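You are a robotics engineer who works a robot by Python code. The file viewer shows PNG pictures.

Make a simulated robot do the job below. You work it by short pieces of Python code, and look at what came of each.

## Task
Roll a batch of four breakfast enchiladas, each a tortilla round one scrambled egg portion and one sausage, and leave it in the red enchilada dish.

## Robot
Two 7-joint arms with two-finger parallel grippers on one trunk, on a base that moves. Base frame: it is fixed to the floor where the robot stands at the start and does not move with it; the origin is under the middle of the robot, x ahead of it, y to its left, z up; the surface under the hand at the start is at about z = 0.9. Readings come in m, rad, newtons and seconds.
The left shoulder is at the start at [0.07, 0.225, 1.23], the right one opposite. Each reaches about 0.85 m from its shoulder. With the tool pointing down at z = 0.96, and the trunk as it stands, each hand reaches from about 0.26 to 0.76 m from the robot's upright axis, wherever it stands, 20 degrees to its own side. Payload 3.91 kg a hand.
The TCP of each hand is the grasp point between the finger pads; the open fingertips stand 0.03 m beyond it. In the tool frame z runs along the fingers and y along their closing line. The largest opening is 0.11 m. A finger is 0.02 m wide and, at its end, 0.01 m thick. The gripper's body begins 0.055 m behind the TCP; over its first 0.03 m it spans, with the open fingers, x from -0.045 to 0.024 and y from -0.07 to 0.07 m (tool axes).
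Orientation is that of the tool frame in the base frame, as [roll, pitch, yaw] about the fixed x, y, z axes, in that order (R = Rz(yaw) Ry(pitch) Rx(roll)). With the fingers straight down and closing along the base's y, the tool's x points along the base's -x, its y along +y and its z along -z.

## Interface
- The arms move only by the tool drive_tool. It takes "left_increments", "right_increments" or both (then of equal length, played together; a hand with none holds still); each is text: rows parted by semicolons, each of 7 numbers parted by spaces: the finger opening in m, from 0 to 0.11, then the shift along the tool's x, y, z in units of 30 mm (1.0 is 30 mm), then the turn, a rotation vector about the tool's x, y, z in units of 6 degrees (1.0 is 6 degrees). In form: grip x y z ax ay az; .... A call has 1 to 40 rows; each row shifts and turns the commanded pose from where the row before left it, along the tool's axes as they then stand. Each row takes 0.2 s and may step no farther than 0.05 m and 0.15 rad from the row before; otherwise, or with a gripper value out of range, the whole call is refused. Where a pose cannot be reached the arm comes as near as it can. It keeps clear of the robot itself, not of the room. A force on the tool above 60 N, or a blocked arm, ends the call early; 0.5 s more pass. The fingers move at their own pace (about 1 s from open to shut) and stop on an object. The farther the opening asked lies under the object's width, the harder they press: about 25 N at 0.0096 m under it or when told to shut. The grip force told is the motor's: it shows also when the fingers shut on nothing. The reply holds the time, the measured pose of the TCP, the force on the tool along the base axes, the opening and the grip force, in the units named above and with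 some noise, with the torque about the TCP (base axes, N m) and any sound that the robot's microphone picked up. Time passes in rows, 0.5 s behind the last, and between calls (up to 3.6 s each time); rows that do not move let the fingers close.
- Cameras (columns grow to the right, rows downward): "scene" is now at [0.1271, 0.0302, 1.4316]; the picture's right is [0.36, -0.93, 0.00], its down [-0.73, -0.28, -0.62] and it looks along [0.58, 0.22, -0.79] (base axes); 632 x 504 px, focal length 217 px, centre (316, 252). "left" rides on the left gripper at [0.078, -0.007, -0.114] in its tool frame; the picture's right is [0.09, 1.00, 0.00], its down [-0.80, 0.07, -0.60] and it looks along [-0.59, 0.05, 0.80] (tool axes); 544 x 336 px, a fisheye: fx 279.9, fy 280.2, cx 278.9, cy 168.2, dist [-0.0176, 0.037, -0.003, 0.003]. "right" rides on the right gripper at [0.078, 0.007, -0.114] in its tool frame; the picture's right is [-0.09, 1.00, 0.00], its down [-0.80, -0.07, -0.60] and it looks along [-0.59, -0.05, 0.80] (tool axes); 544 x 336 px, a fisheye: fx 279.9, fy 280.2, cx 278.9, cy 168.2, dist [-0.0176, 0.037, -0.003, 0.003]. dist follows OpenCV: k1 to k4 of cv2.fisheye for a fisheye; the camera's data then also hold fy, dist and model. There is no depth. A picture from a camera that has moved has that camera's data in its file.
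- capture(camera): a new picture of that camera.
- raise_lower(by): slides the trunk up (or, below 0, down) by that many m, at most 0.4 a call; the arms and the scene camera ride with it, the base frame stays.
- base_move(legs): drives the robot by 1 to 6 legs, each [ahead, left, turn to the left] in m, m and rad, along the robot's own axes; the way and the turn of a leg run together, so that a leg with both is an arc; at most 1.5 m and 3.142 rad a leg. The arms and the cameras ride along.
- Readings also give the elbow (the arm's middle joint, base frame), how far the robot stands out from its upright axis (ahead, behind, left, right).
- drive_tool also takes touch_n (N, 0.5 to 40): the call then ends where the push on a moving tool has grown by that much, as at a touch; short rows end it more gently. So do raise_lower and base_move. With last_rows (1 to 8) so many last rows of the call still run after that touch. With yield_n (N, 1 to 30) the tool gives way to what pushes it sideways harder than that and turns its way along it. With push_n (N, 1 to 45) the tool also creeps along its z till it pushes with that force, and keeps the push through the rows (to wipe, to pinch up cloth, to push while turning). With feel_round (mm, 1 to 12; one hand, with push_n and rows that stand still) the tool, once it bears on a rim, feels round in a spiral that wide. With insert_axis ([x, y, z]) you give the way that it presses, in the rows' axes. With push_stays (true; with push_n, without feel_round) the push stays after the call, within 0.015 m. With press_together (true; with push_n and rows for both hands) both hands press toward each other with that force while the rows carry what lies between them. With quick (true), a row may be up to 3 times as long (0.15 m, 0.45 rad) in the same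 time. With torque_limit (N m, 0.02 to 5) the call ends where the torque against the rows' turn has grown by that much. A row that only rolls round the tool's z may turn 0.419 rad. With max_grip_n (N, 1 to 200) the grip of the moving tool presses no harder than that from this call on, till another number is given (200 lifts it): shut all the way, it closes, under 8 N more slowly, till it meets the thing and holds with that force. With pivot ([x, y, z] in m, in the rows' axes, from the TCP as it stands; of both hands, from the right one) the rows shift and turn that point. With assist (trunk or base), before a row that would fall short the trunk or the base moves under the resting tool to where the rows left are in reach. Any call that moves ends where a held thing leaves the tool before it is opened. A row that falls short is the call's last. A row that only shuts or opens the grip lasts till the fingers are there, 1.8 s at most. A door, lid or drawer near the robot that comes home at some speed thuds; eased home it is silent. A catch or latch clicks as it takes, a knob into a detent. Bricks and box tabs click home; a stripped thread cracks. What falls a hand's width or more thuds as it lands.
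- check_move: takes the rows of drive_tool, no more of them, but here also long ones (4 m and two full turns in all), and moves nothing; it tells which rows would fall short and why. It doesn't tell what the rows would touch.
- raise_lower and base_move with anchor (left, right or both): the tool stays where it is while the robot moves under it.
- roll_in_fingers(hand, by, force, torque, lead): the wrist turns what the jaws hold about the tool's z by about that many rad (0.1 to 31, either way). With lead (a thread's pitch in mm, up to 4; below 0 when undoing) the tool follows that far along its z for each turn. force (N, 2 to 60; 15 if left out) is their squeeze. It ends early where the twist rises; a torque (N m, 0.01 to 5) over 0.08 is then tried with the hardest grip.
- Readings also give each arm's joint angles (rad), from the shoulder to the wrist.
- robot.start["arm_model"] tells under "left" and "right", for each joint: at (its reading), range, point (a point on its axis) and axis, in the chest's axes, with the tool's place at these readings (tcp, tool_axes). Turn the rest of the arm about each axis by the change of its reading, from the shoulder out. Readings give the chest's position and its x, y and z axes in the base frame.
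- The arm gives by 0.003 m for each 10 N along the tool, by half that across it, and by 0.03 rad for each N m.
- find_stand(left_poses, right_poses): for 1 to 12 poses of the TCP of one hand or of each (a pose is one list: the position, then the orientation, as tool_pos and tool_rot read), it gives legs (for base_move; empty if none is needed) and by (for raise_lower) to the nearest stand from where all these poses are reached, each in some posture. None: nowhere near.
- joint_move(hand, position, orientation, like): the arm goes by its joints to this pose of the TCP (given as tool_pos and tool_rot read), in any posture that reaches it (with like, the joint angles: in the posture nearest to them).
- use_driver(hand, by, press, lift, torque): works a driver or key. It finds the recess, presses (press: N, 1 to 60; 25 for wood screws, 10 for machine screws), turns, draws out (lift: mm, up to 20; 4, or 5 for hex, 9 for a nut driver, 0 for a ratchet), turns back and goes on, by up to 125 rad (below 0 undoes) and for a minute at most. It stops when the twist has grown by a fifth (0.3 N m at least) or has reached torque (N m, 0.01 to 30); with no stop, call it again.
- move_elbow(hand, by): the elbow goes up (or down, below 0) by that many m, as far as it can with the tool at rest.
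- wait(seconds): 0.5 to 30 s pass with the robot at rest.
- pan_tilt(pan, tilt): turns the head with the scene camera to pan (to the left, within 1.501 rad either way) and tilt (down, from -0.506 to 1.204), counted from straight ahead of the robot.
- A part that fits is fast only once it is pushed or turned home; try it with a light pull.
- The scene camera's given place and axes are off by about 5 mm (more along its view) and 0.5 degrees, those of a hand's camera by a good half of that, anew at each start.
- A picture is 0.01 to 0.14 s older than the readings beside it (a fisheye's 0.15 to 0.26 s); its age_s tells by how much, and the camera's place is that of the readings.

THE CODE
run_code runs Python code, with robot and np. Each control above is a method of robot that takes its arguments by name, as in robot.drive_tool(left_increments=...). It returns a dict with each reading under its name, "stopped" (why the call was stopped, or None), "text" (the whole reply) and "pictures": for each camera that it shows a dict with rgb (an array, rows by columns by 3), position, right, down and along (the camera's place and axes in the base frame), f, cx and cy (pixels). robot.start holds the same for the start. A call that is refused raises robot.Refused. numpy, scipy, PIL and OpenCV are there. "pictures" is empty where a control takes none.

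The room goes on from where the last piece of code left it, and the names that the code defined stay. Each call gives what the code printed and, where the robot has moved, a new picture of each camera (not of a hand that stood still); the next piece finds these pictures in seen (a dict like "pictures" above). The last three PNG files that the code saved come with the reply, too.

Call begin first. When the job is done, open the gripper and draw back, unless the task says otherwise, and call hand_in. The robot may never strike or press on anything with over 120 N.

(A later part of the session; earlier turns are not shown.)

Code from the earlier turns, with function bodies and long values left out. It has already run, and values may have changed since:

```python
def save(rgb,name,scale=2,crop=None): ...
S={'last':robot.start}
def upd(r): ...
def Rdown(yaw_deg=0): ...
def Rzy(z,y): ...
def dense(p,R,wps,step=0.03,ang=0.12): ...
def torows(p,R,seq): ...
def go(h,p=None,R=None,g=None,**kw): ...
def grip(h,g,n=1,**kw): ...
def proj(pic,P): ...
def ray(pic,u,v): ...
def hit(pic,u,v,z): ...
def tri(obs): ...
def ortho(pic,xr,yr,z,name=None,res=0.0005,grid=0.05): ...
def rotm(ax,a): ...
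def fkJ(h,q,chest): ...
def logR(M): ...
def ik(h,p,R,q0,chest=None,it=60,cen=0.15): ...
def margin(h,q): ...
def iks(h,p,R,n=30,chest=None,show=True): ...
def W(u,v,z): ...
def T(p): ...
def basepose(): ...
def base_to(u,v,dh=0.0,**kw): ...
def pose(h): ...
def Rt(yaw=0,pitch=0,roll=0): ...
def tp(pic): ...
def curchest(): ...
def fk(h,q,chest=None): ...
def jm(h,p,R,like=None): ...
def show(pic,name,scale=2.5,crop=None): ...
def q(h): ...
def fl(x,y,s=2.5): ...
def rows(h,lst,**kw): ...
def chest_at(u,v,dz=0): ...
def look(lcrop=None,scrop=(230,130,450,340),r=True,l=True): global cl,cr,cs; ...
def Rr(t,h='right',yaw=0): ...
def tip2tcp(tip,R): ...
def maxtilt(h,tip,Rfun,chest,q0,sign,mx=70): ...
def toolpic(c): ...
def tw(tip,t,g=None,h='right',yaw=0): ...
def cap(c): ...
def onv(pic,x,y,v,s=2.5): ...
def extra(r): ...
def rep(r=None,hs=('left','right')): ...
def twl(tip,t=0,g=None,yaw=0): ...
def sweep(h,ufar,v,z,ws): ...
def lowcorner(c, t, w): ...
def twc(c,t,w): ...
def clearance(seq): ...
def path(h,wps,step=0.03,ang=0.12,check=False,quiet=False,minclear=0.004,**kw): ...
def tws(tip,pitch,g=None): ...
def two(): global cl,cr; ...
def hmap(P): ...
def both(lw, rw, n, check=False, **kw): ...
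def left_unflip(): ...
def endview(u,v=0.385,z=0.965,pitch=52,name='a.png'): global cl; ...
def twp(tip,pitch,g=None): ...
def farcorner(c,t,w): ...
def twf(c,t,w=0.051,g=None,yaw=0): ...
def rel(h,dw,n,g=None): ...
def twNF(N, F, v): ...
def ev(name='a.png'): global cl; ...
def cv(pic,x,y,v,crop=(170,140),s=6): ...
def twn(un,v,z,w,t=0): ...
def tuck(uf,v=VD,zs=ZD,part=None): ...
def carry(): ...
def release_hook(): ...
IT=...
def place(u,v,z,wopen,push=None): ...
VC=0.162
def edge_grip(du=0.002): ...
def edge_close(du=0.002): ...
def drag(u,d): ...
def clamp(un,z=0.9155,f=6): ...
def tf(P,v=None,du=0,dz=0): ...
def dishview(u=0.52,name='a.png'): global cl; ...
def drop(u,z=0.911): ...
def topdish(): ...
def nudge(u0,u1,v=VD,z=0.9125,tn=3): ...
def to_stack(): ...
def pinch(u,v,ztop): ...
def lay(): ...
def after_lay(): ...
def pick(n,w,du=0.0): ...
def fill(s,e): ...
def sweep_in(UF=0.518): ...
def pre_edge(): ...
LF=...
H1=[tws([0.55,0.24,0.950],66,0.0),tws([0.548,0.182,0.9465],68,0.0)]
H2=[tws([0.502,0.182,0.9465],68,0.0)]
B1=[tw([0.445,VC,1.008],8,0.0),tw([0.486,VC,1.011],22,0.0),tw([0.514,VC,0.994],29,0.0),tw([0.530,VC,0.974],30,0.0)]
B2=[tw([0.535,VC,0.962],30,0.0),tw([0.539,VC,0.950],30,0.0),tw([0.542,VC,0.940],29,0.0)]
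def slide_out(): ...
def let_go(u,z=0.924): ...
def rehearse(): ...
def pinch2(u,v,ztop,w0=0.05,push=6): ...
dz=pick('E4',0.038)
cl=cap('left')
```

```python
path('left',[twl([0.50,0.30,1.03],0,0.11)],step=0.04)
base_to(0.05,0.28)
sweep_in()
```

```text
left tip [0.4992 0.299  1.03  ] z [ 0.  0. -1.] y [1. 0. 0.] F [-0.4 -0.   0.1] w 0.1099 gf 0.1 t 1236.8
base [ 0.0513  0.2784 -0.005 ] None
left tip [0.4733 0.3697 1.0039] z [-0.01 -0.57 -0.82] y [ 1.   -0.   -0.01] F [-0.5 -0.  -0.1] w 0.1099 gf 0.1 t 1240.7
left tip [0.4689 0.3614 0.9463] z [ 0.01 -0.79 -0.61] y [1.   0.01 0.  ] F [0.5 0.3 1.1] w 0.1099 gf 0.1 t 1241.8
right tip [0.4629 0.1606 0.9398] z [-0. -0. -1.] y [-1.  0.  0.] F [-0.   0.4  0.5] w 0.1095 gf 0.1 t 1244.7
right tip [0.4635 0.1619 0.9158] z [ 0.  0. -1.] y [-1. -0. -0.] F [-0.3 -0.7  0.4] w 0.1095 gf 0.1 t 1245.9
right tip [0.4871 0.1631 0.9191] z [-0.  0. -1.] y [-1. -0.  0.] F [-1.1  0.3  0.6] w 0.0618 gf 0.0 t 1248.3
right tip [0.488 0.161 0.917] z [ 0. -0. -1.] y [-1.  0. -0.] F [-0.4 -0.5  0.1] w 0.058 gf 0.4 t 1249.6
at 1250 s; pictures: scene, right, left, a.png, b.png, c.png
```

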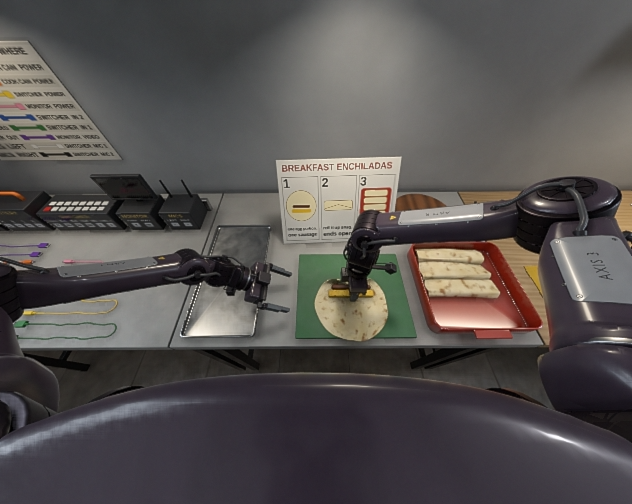

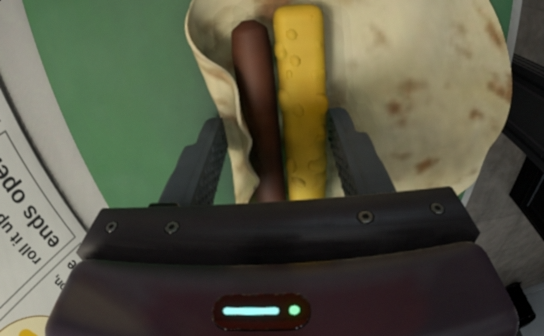

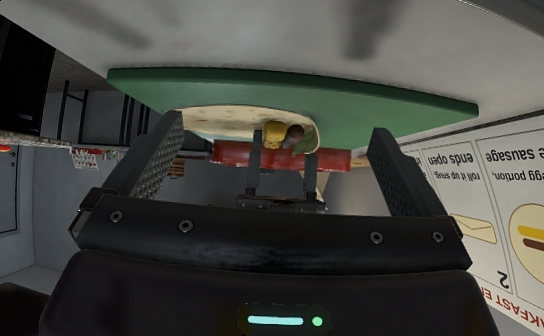

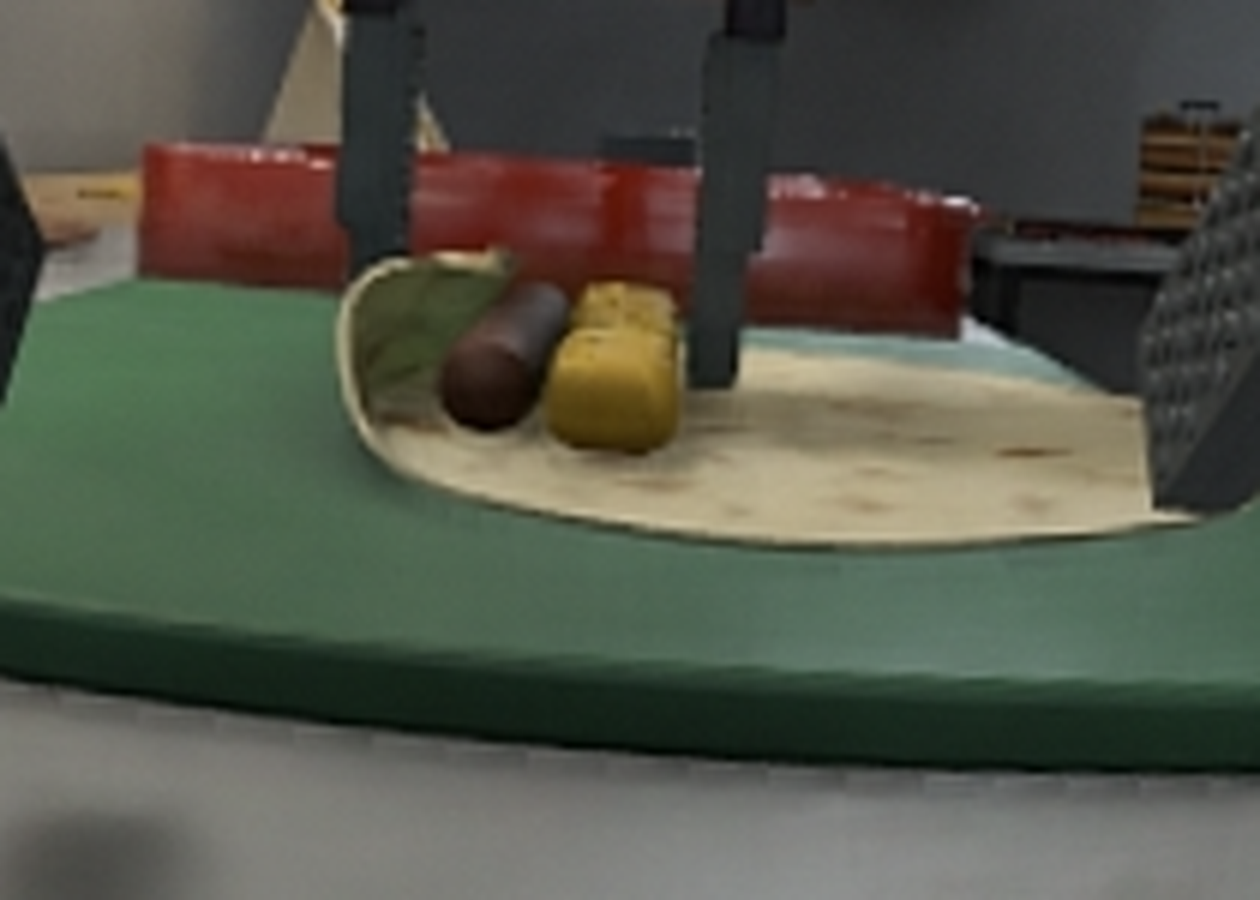

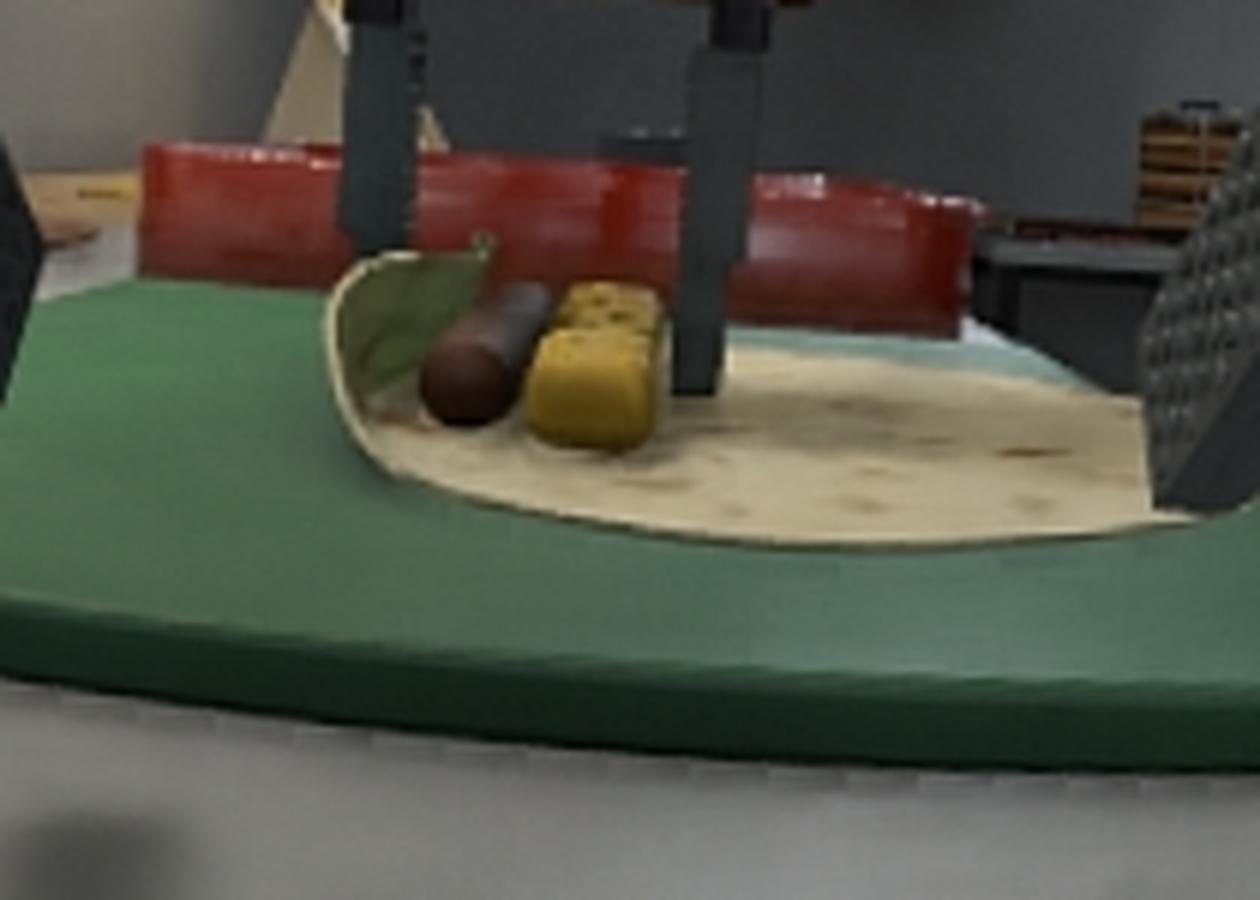

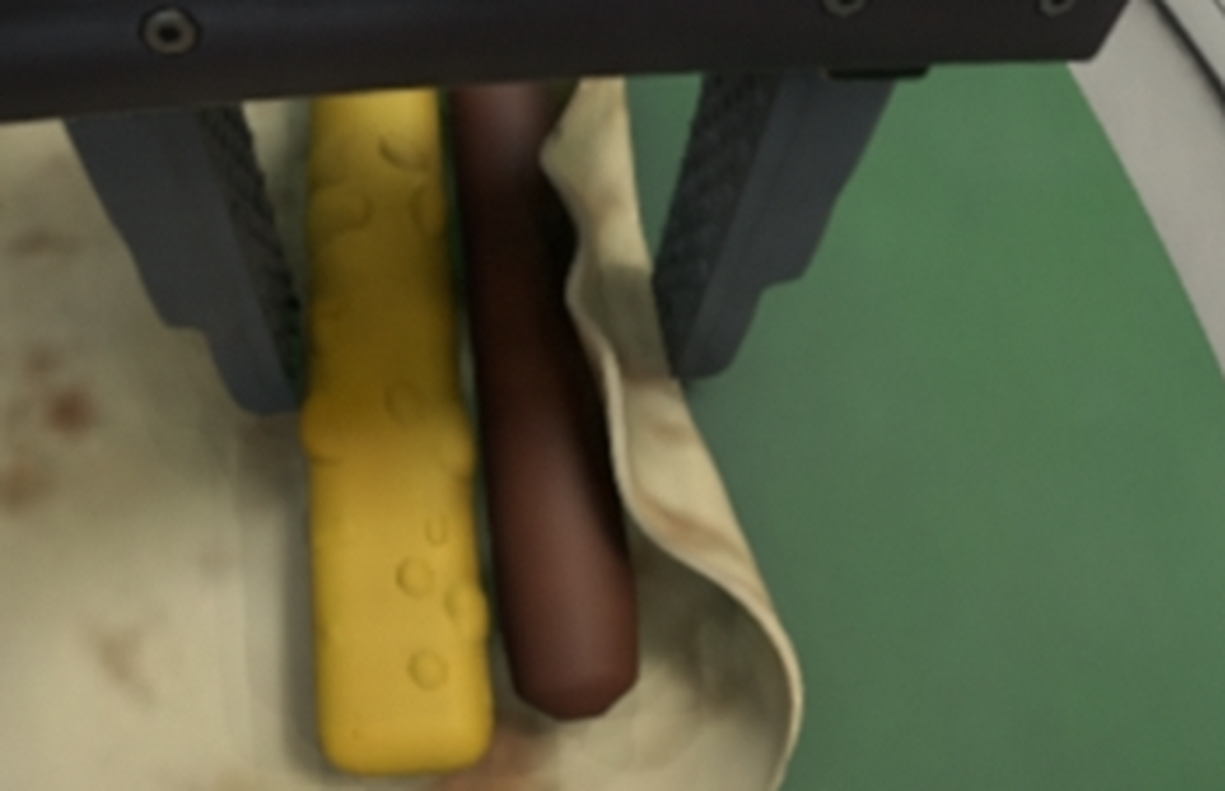

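```python
pre_edge()
```

```text
right tip [0.421  0.1427 0.999 ] z [ 0.  0. -1.] y [-1.  0. -0.] F [ 0.3 -0.6  0.9] w 0.1098 gf 0.2 t 1253.2
base [-0.0251  0.2805 -0.007 ] None
right tip [0.3704 0.1438 0.9904] z [ 0.  0. -1.] y [-1.  0. -0.] F [-0.1  0.   0. ] w 0.1098 gf 0.1 t 1256.2
left tip [0.439  0.3596 0.9478] z [-0.   -0.79 -0.61] y [ 1.   -0.01  0.  ] F [0.2 0.8 0.2] w 0.1099 gf 0.0 t 1257.1
at 1258 s; pictures: scene, right, left, a.png, c.png
```

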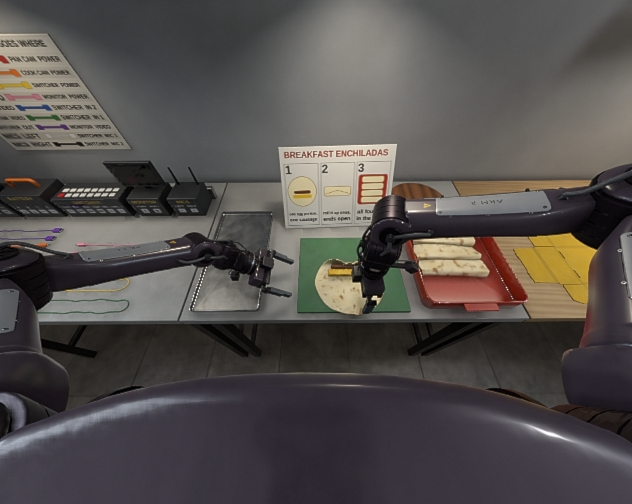

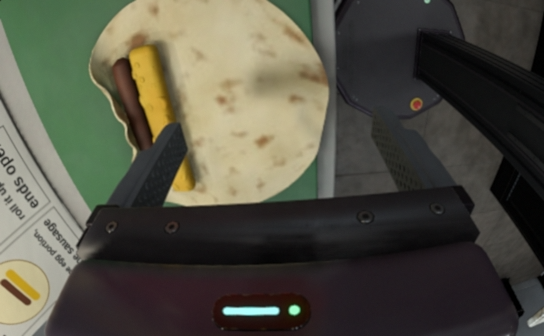

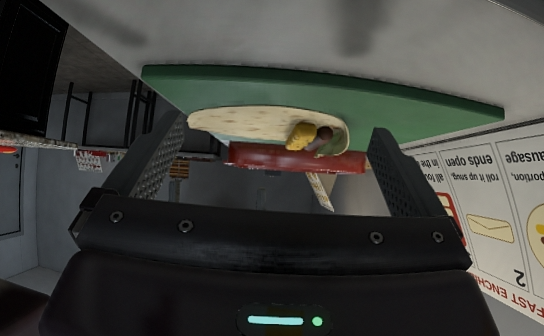

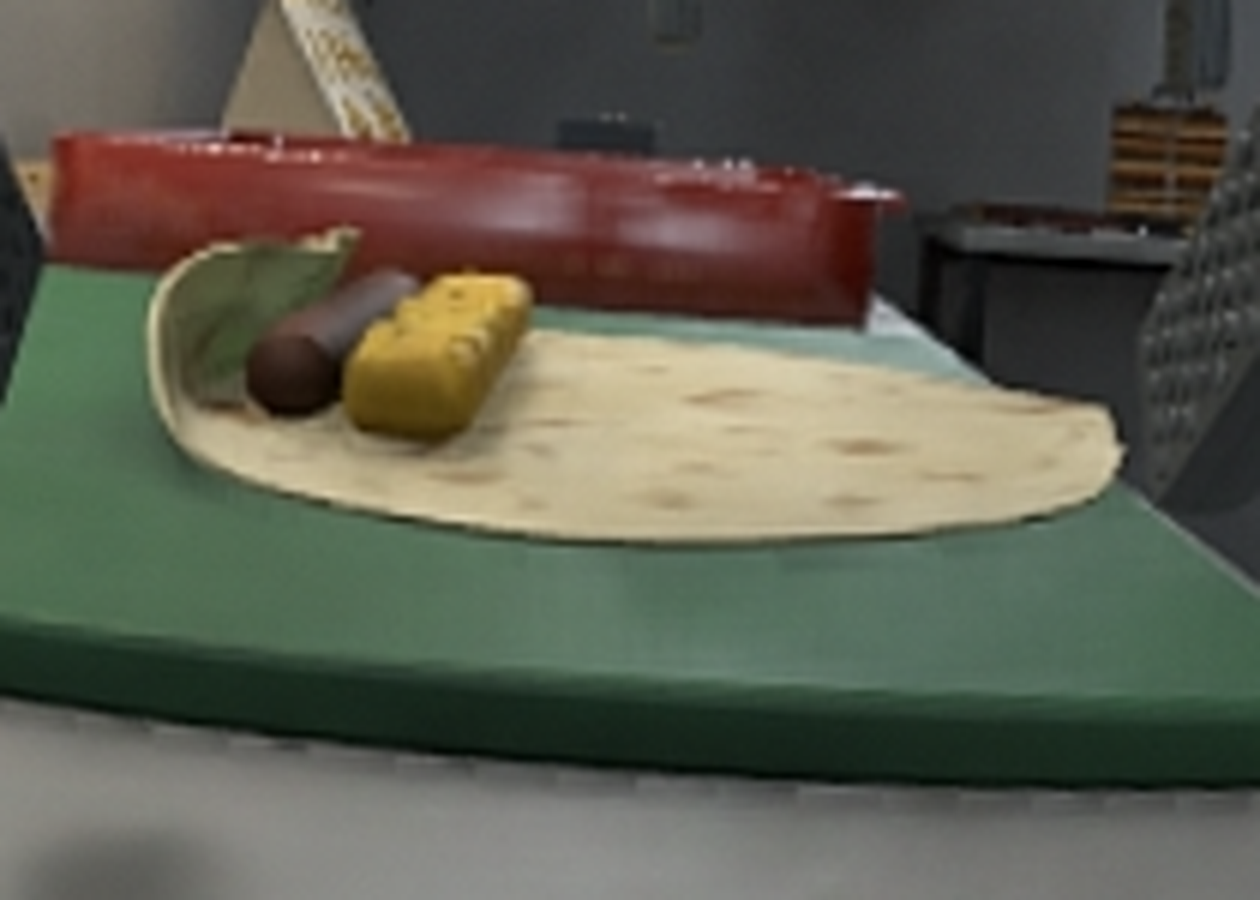

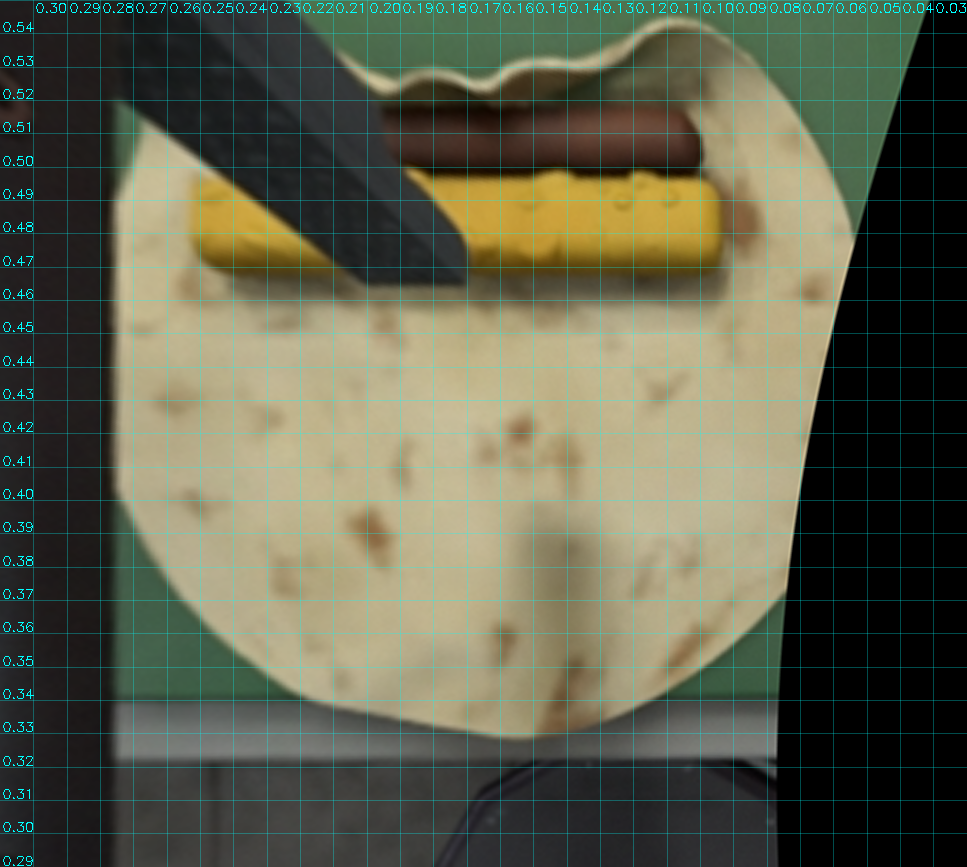

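```python
edge_grip(0.006)
```

```text
right tip [0.3155 0.1632 0.9569] z [ 0.65 -0.01 -0.76] y [-0.76 -0.   -0.65] F [ 0.2  0.8 -0.8] w 0.0219 gf 0.0 t 1260.3
   >> right hand out of reach, approached as far as the arm can: row 7 (row 7: the arm would meet the robot's body; short by 0.008 m and 0.07 rad)
right tip [0.3149 0.1626 0.9547] z [ 0.65 -0.01 -0.76] y [-0.76 -0.   -0.65] F [-0.2  0.1  0.2] w 0.0219 gf 0.1 t 1261.4
left tip [0.3688 0.3614 0.9462] z [ 0.   -0.79 -0.62] y [ 1.    0.   -0.01] F [0.6 0.9 0.2] w 0.1099 gf 0.0 t 1262.9
right tip [0.3163 0.1628 0.9457] z [ 0.66  0.   -0.75] y [-0.75 -0.   -0.66] F [ 0.2 -0.6 -0.2] w 0.0219 gf 0.0 t 1264.1
   >> right hand out of reach, approached as far as the arm can: row 2 (row 2: joint 3, 5 at its end (1 is at the shoulder); short by 0.006 m and 0.017 rad)
right tip [0.3411 0.1599 0.9155] z [ 0.71 -0.   -0.71] y [-0.71  0.   -0.71] F [ 0.2 -0.2 -0.8] w 0.0219 gf 0.0 t 1266.6
right tip [0.3561 0.1632 0.9314] z [ 0.73 -0.   -0.68] y [-0.68 -0.01 -0.73] F [-0.  -0.6 -0.6] w 0.0219 gf 0.0 t 1268.4
at 1269 s; pictures: scene, right, left, a.png, b.png, c.png
```

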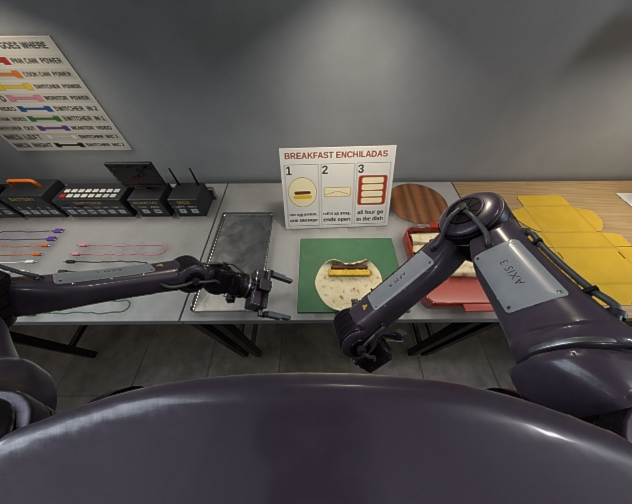

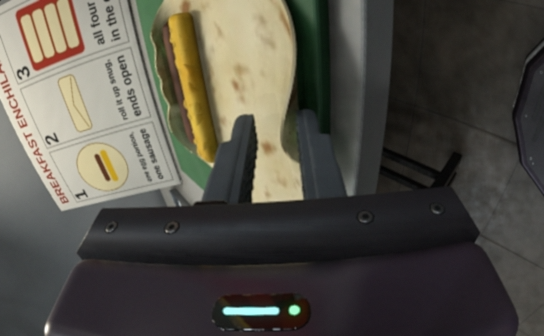

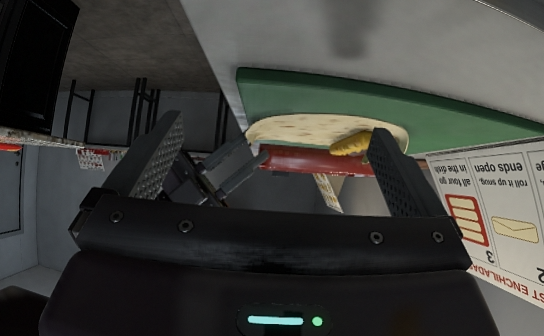

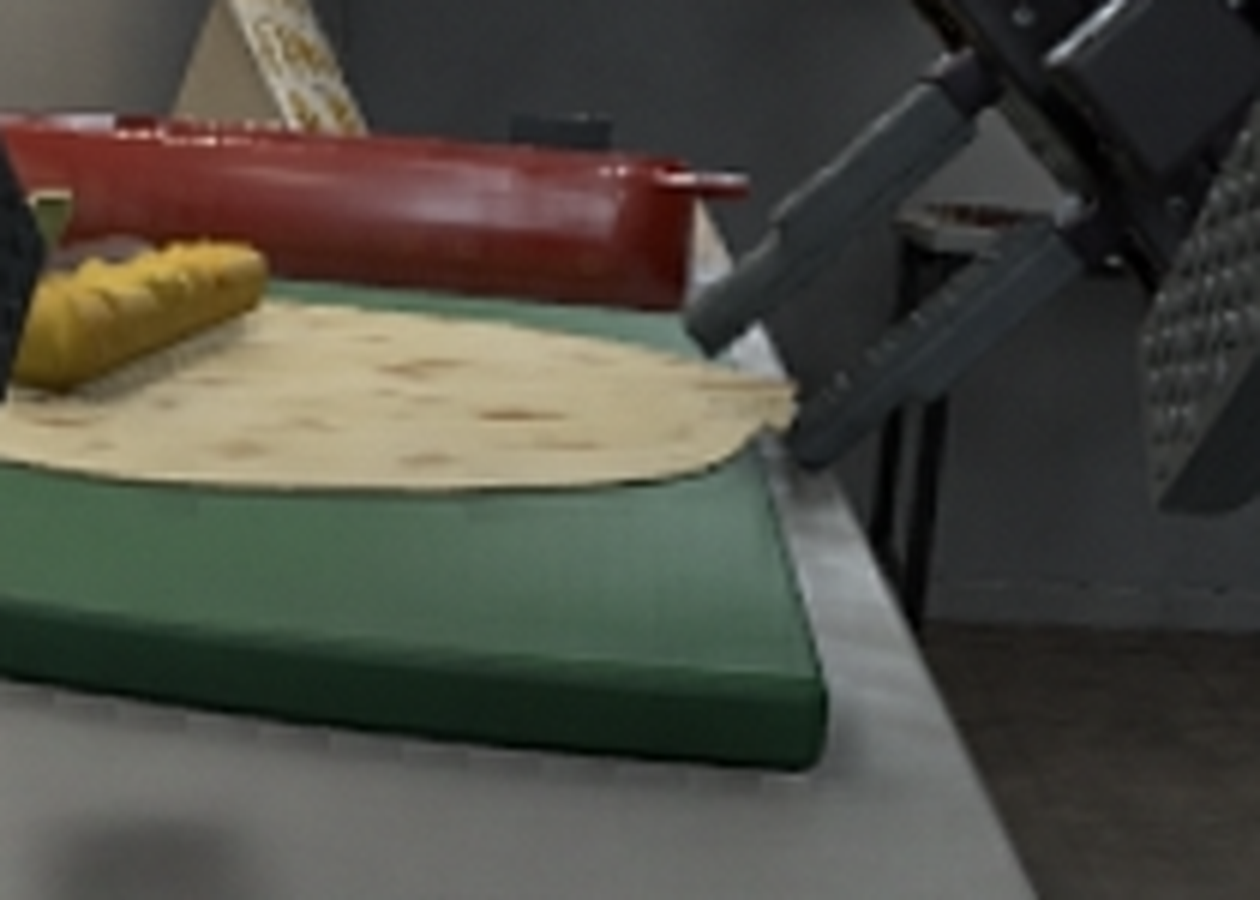

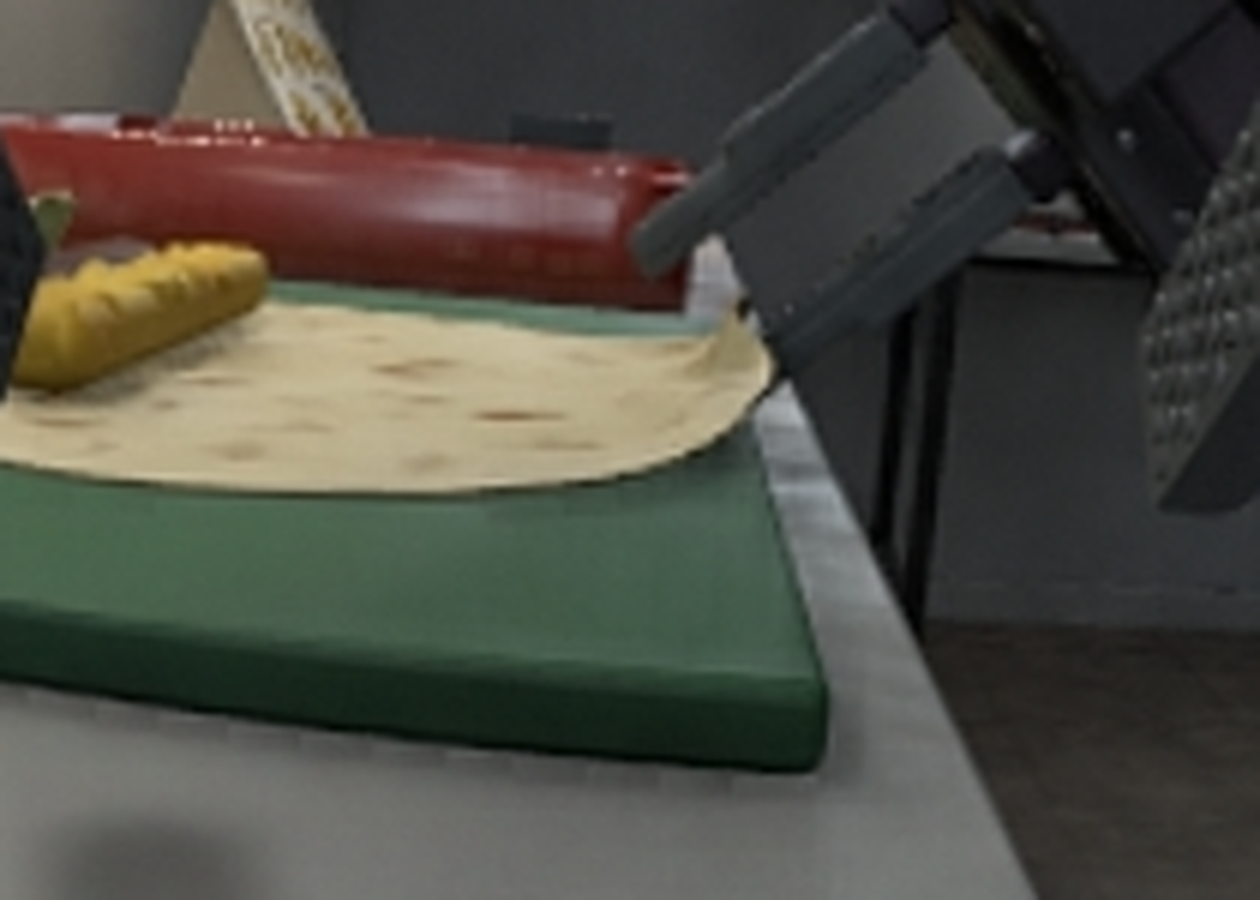

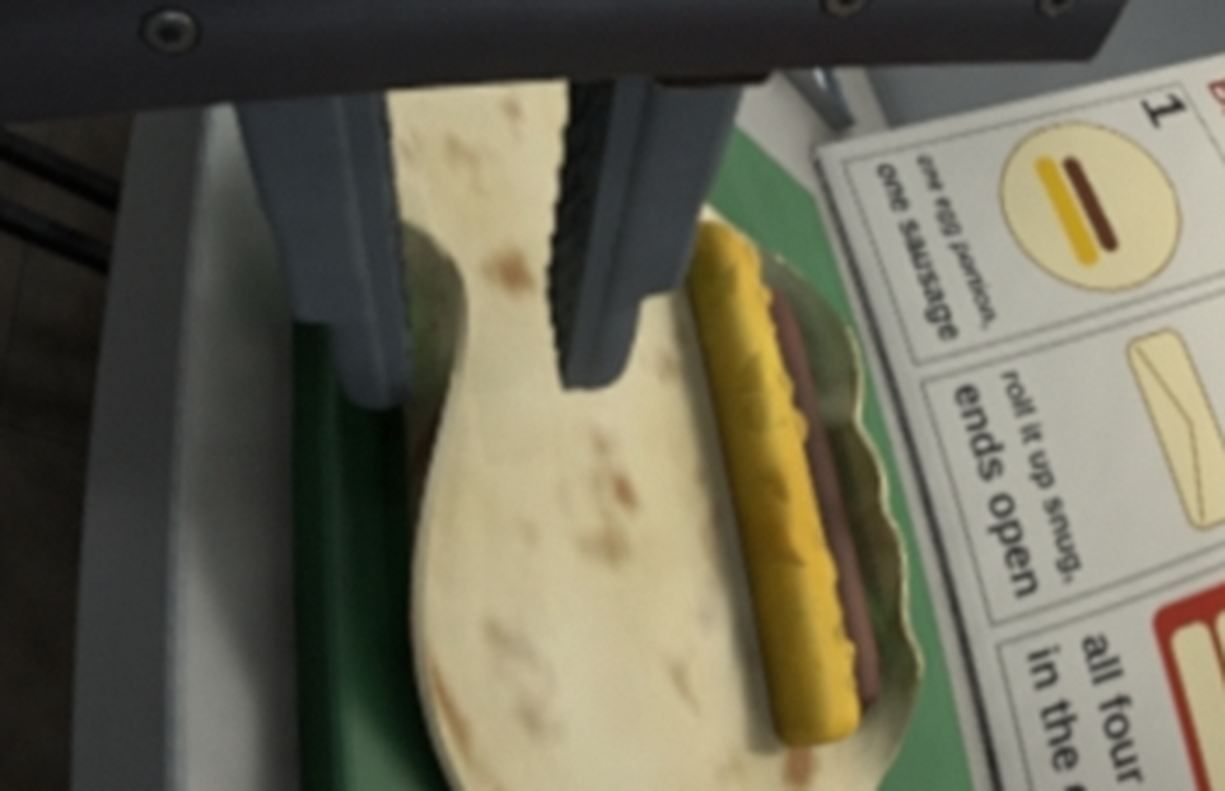

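```python
du=0.007
c=[0.343+du,VC,0.9235]
path('right',[twc(c,-47,0.022),twc(c,-47,0.016),twc(c,-47,0.010),twc(c,-47,0.005)],step=0.01,max_grip_n=20)
grip('right',0.0,1,max_grip_n=8)
robot.wait(seconds=0.5); ev('b.png')
cr=cap('right'); show(cr,'c.png',3.5,(130,110,480,336))
print([k for k in S['last']]); print(S['last'].get('right_joints', S['last'].get('right_joint_angles')))
```

```text
right tip [0.3515 0.1629 0.9254] z [ 0.73  0.   -0.68] y [-0.68  0.   -0.73] F [ 0.4 -0.3  0.2] w 0.0047 gf 0.4 t 1272.3
right tip [0.3503 0.1611 0.9251] z [ 0.74  0.   -0.68] y [-0.68  0.   -0.74] F [-0.2  0.1  0.1] w 0.0018 gf 7.3 t 1273.6
['stopped', 'text', 'clock', 'left_tool_pos', 'left_tool_rot', 'left_force', 'left_wrist_torque', 'left_gripper_width', 'left_gripper_force', 'left_joint angles', 'left_elbow', 'right_tool_pos', 'right_tool_rot', 'right_force', 'right_wrist_torque', 'right_gripper_width', 'right_gripper_force', 'right_joint angles', 'right_elbow', 'trunk travel left (down, up)', 'robot x, y, heading', 'stands out', 'chest position', 'chest axes', 'head pan, tilt', 'pictures', 'arm_model', "right joints allow a turn about the tool's z of", "left joints allow a turn about the tool's z of", 'stopped in row 17 (left hand)', 'left_mean force', 'right_mean force', 'stopped in row 13 (right hand)', 'right hand out of reach, approached as far as the arm can', 'stopped in row 12 (right hand)', 'stopped in row 13 (left hand)', 'stopped in row 9 (left hand)', 'stopped in row 11 (left hand)', 'stopped in row 8 (right hand)', 'stopped in row 9 (right hand)', 'stopped in row 15 (right hand)', 'stopped in row 7 (left hand)', 'stopped in row 3 (left hand)', 'stopped in row 4 (left hand)', 'stopped in row 5 (right hand)', 'stopped in row 7 (right hand)']
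None
at 1274 s; pictures: scene, right, b.png, c.png
```

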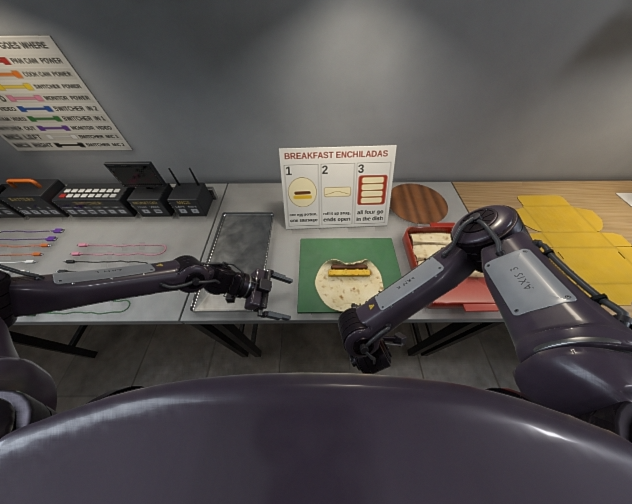

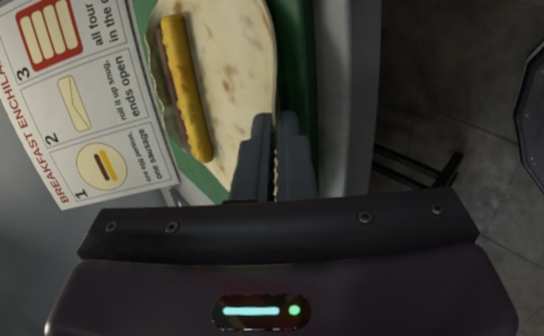

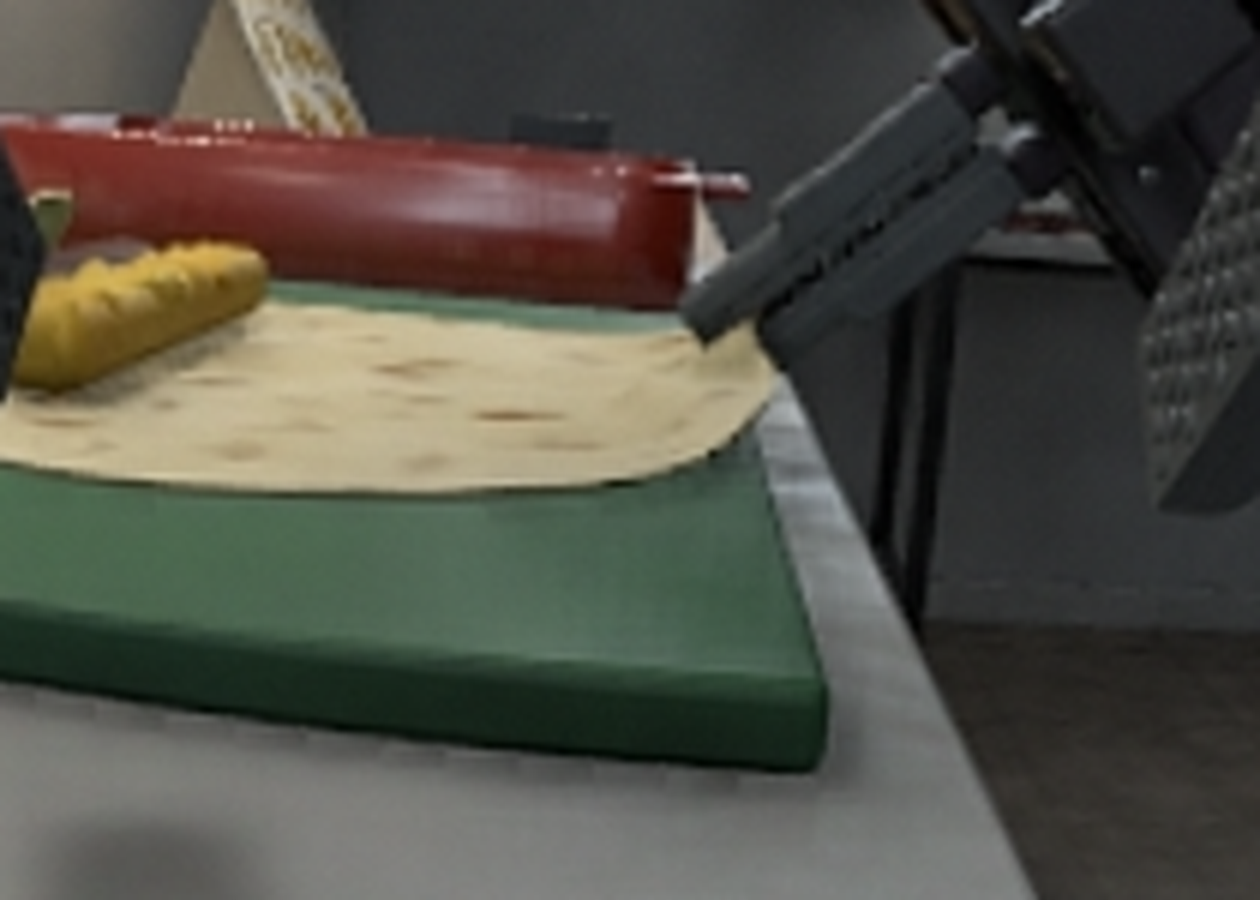

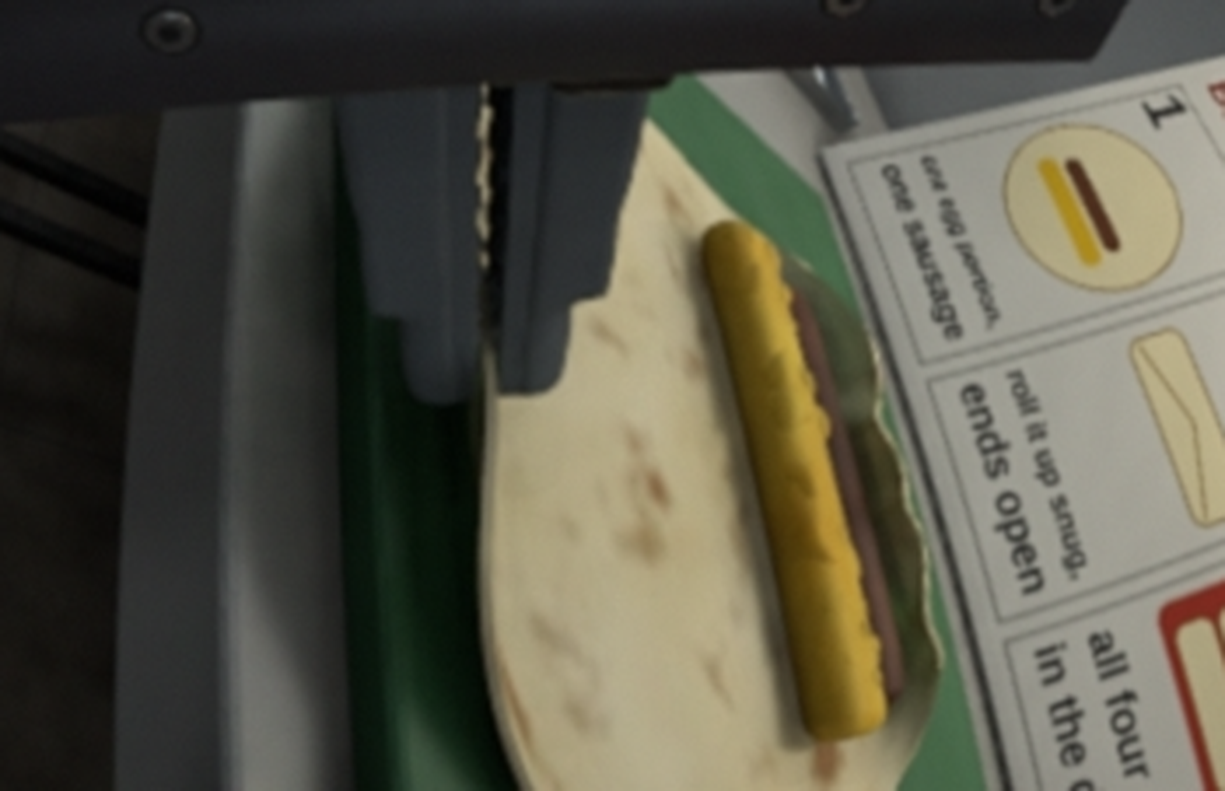

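```python
path('right',[tw([0.360,VC,0.945],-40,0.0),tw([0.383,VC,0.97],-25,0.0),tw([0.408,VC,0.988],-10,0.0)],step=0.008)
base_to(0.10,0.28,anchor='right')
rep()
print(S['last']['right_joint angles'],S['last']['right_elbow'])
path('right',B1+[B2[0],tw([0.543,VC,0.932],28,0.0),tw([0.594,VC,0.923],16,0.0)],step=0.02,check=True)
endview(0.47,0.385,0.965,52,'a.png')
```

```text
right tip [0.4089 0.1627 0.9874] z [ 0.17  0.   -0.98] y [-0.98  0.   -0.17] F [ 0.3  0.3 -0.8] w 0.0018 gf 7.9 t 1278.2
base [ 0.0973  0.276  -0.002 ] None
left tip [0.4925 0.3583 0.9459] z [ 0.   -0.79 -0.62] y [ 1.    0.   -0.01] F [0.2 0.2 0.1] w 0.1099 gf 0.0 t 1281.8
right tip [0.4076 0.1616 0.9867] z [ 0.17  0.   -0.98] y [-0.98  0.   -0.17] F [-0.2  0.1  0.1] w 0.0018 gf 7.2 t 1281.8
[1.707, 0.541, -2.142, 2.349, -1.145, -0.431, 1.719] [0.4404, -0.0094, 1.4053]
every row is in reach
left tip [0.4719 0.3622 0.9472] z [ 0.   -0.79 -0.61] y [1. 0. 0.] F [ 0.5 -0.1  0.4] w 0.1099 gf 0.0 t 1282.7
at 1283 s; pictures: scene, right, left, a.png
```

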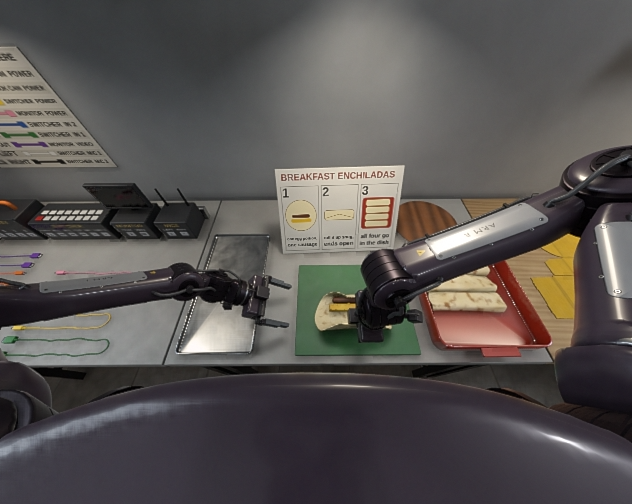

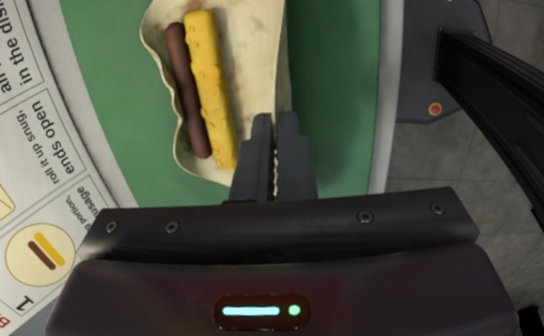

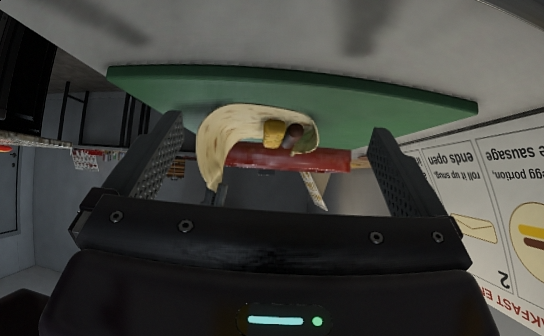

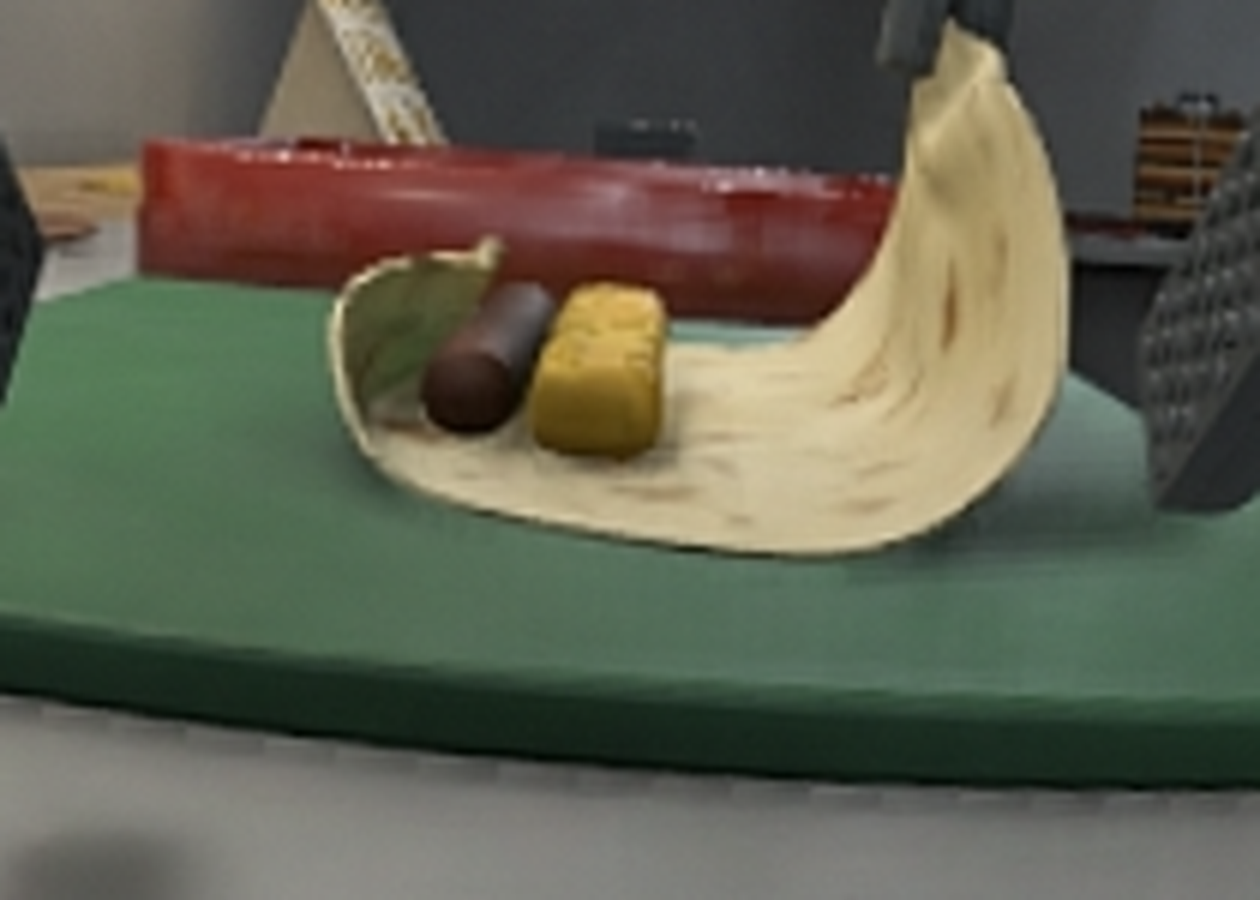

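```python
print(cv(cl,490,245,0.162),cv(cl,330,320,0.25))
path('left',LF,ang=0.14,step=0.04,max_grip_n=20)
path('left',H1,step=0.015)
path('left',H2,step=0.005,touch_n=3)
robot.wait(seconds=0.5)
cl=cap('left'); save(cl['rgb'],'a.png',3,(90,0,490,230))
cr=cap('right'); show(cr,'c.png',3.5,(130,110,480,336))
```

```text
[0.5014 0.162  0.947 ] [0.5187 0.25   0.9396]
left tip [0.5499 0.3008 0.9542] z [-0.01 -0.87 -0.48] y [-1.    0.01  0.  ] F [ 0.4  0.  -0.5] w 0.0004 gf 0.1 t 1293.2
left tip [0.5467 0.1809 0.9475] z [ 0.   -0.92 -0.38] y [-1. -0. -0.] F [ 0.3 -0.1 -0.3] w 0.0004 gf 0.0 t 1295.9
left tip [0.5014 0.1836 0.9447] z [ 0.   -0.93 -0.37] y [-1. -0. -0.] F [-0.1  0.3  1.5] w 0.0003 gf 0.1 t 1298.1
at 1299 s; pictures: scene, left, a.png, c.png
```

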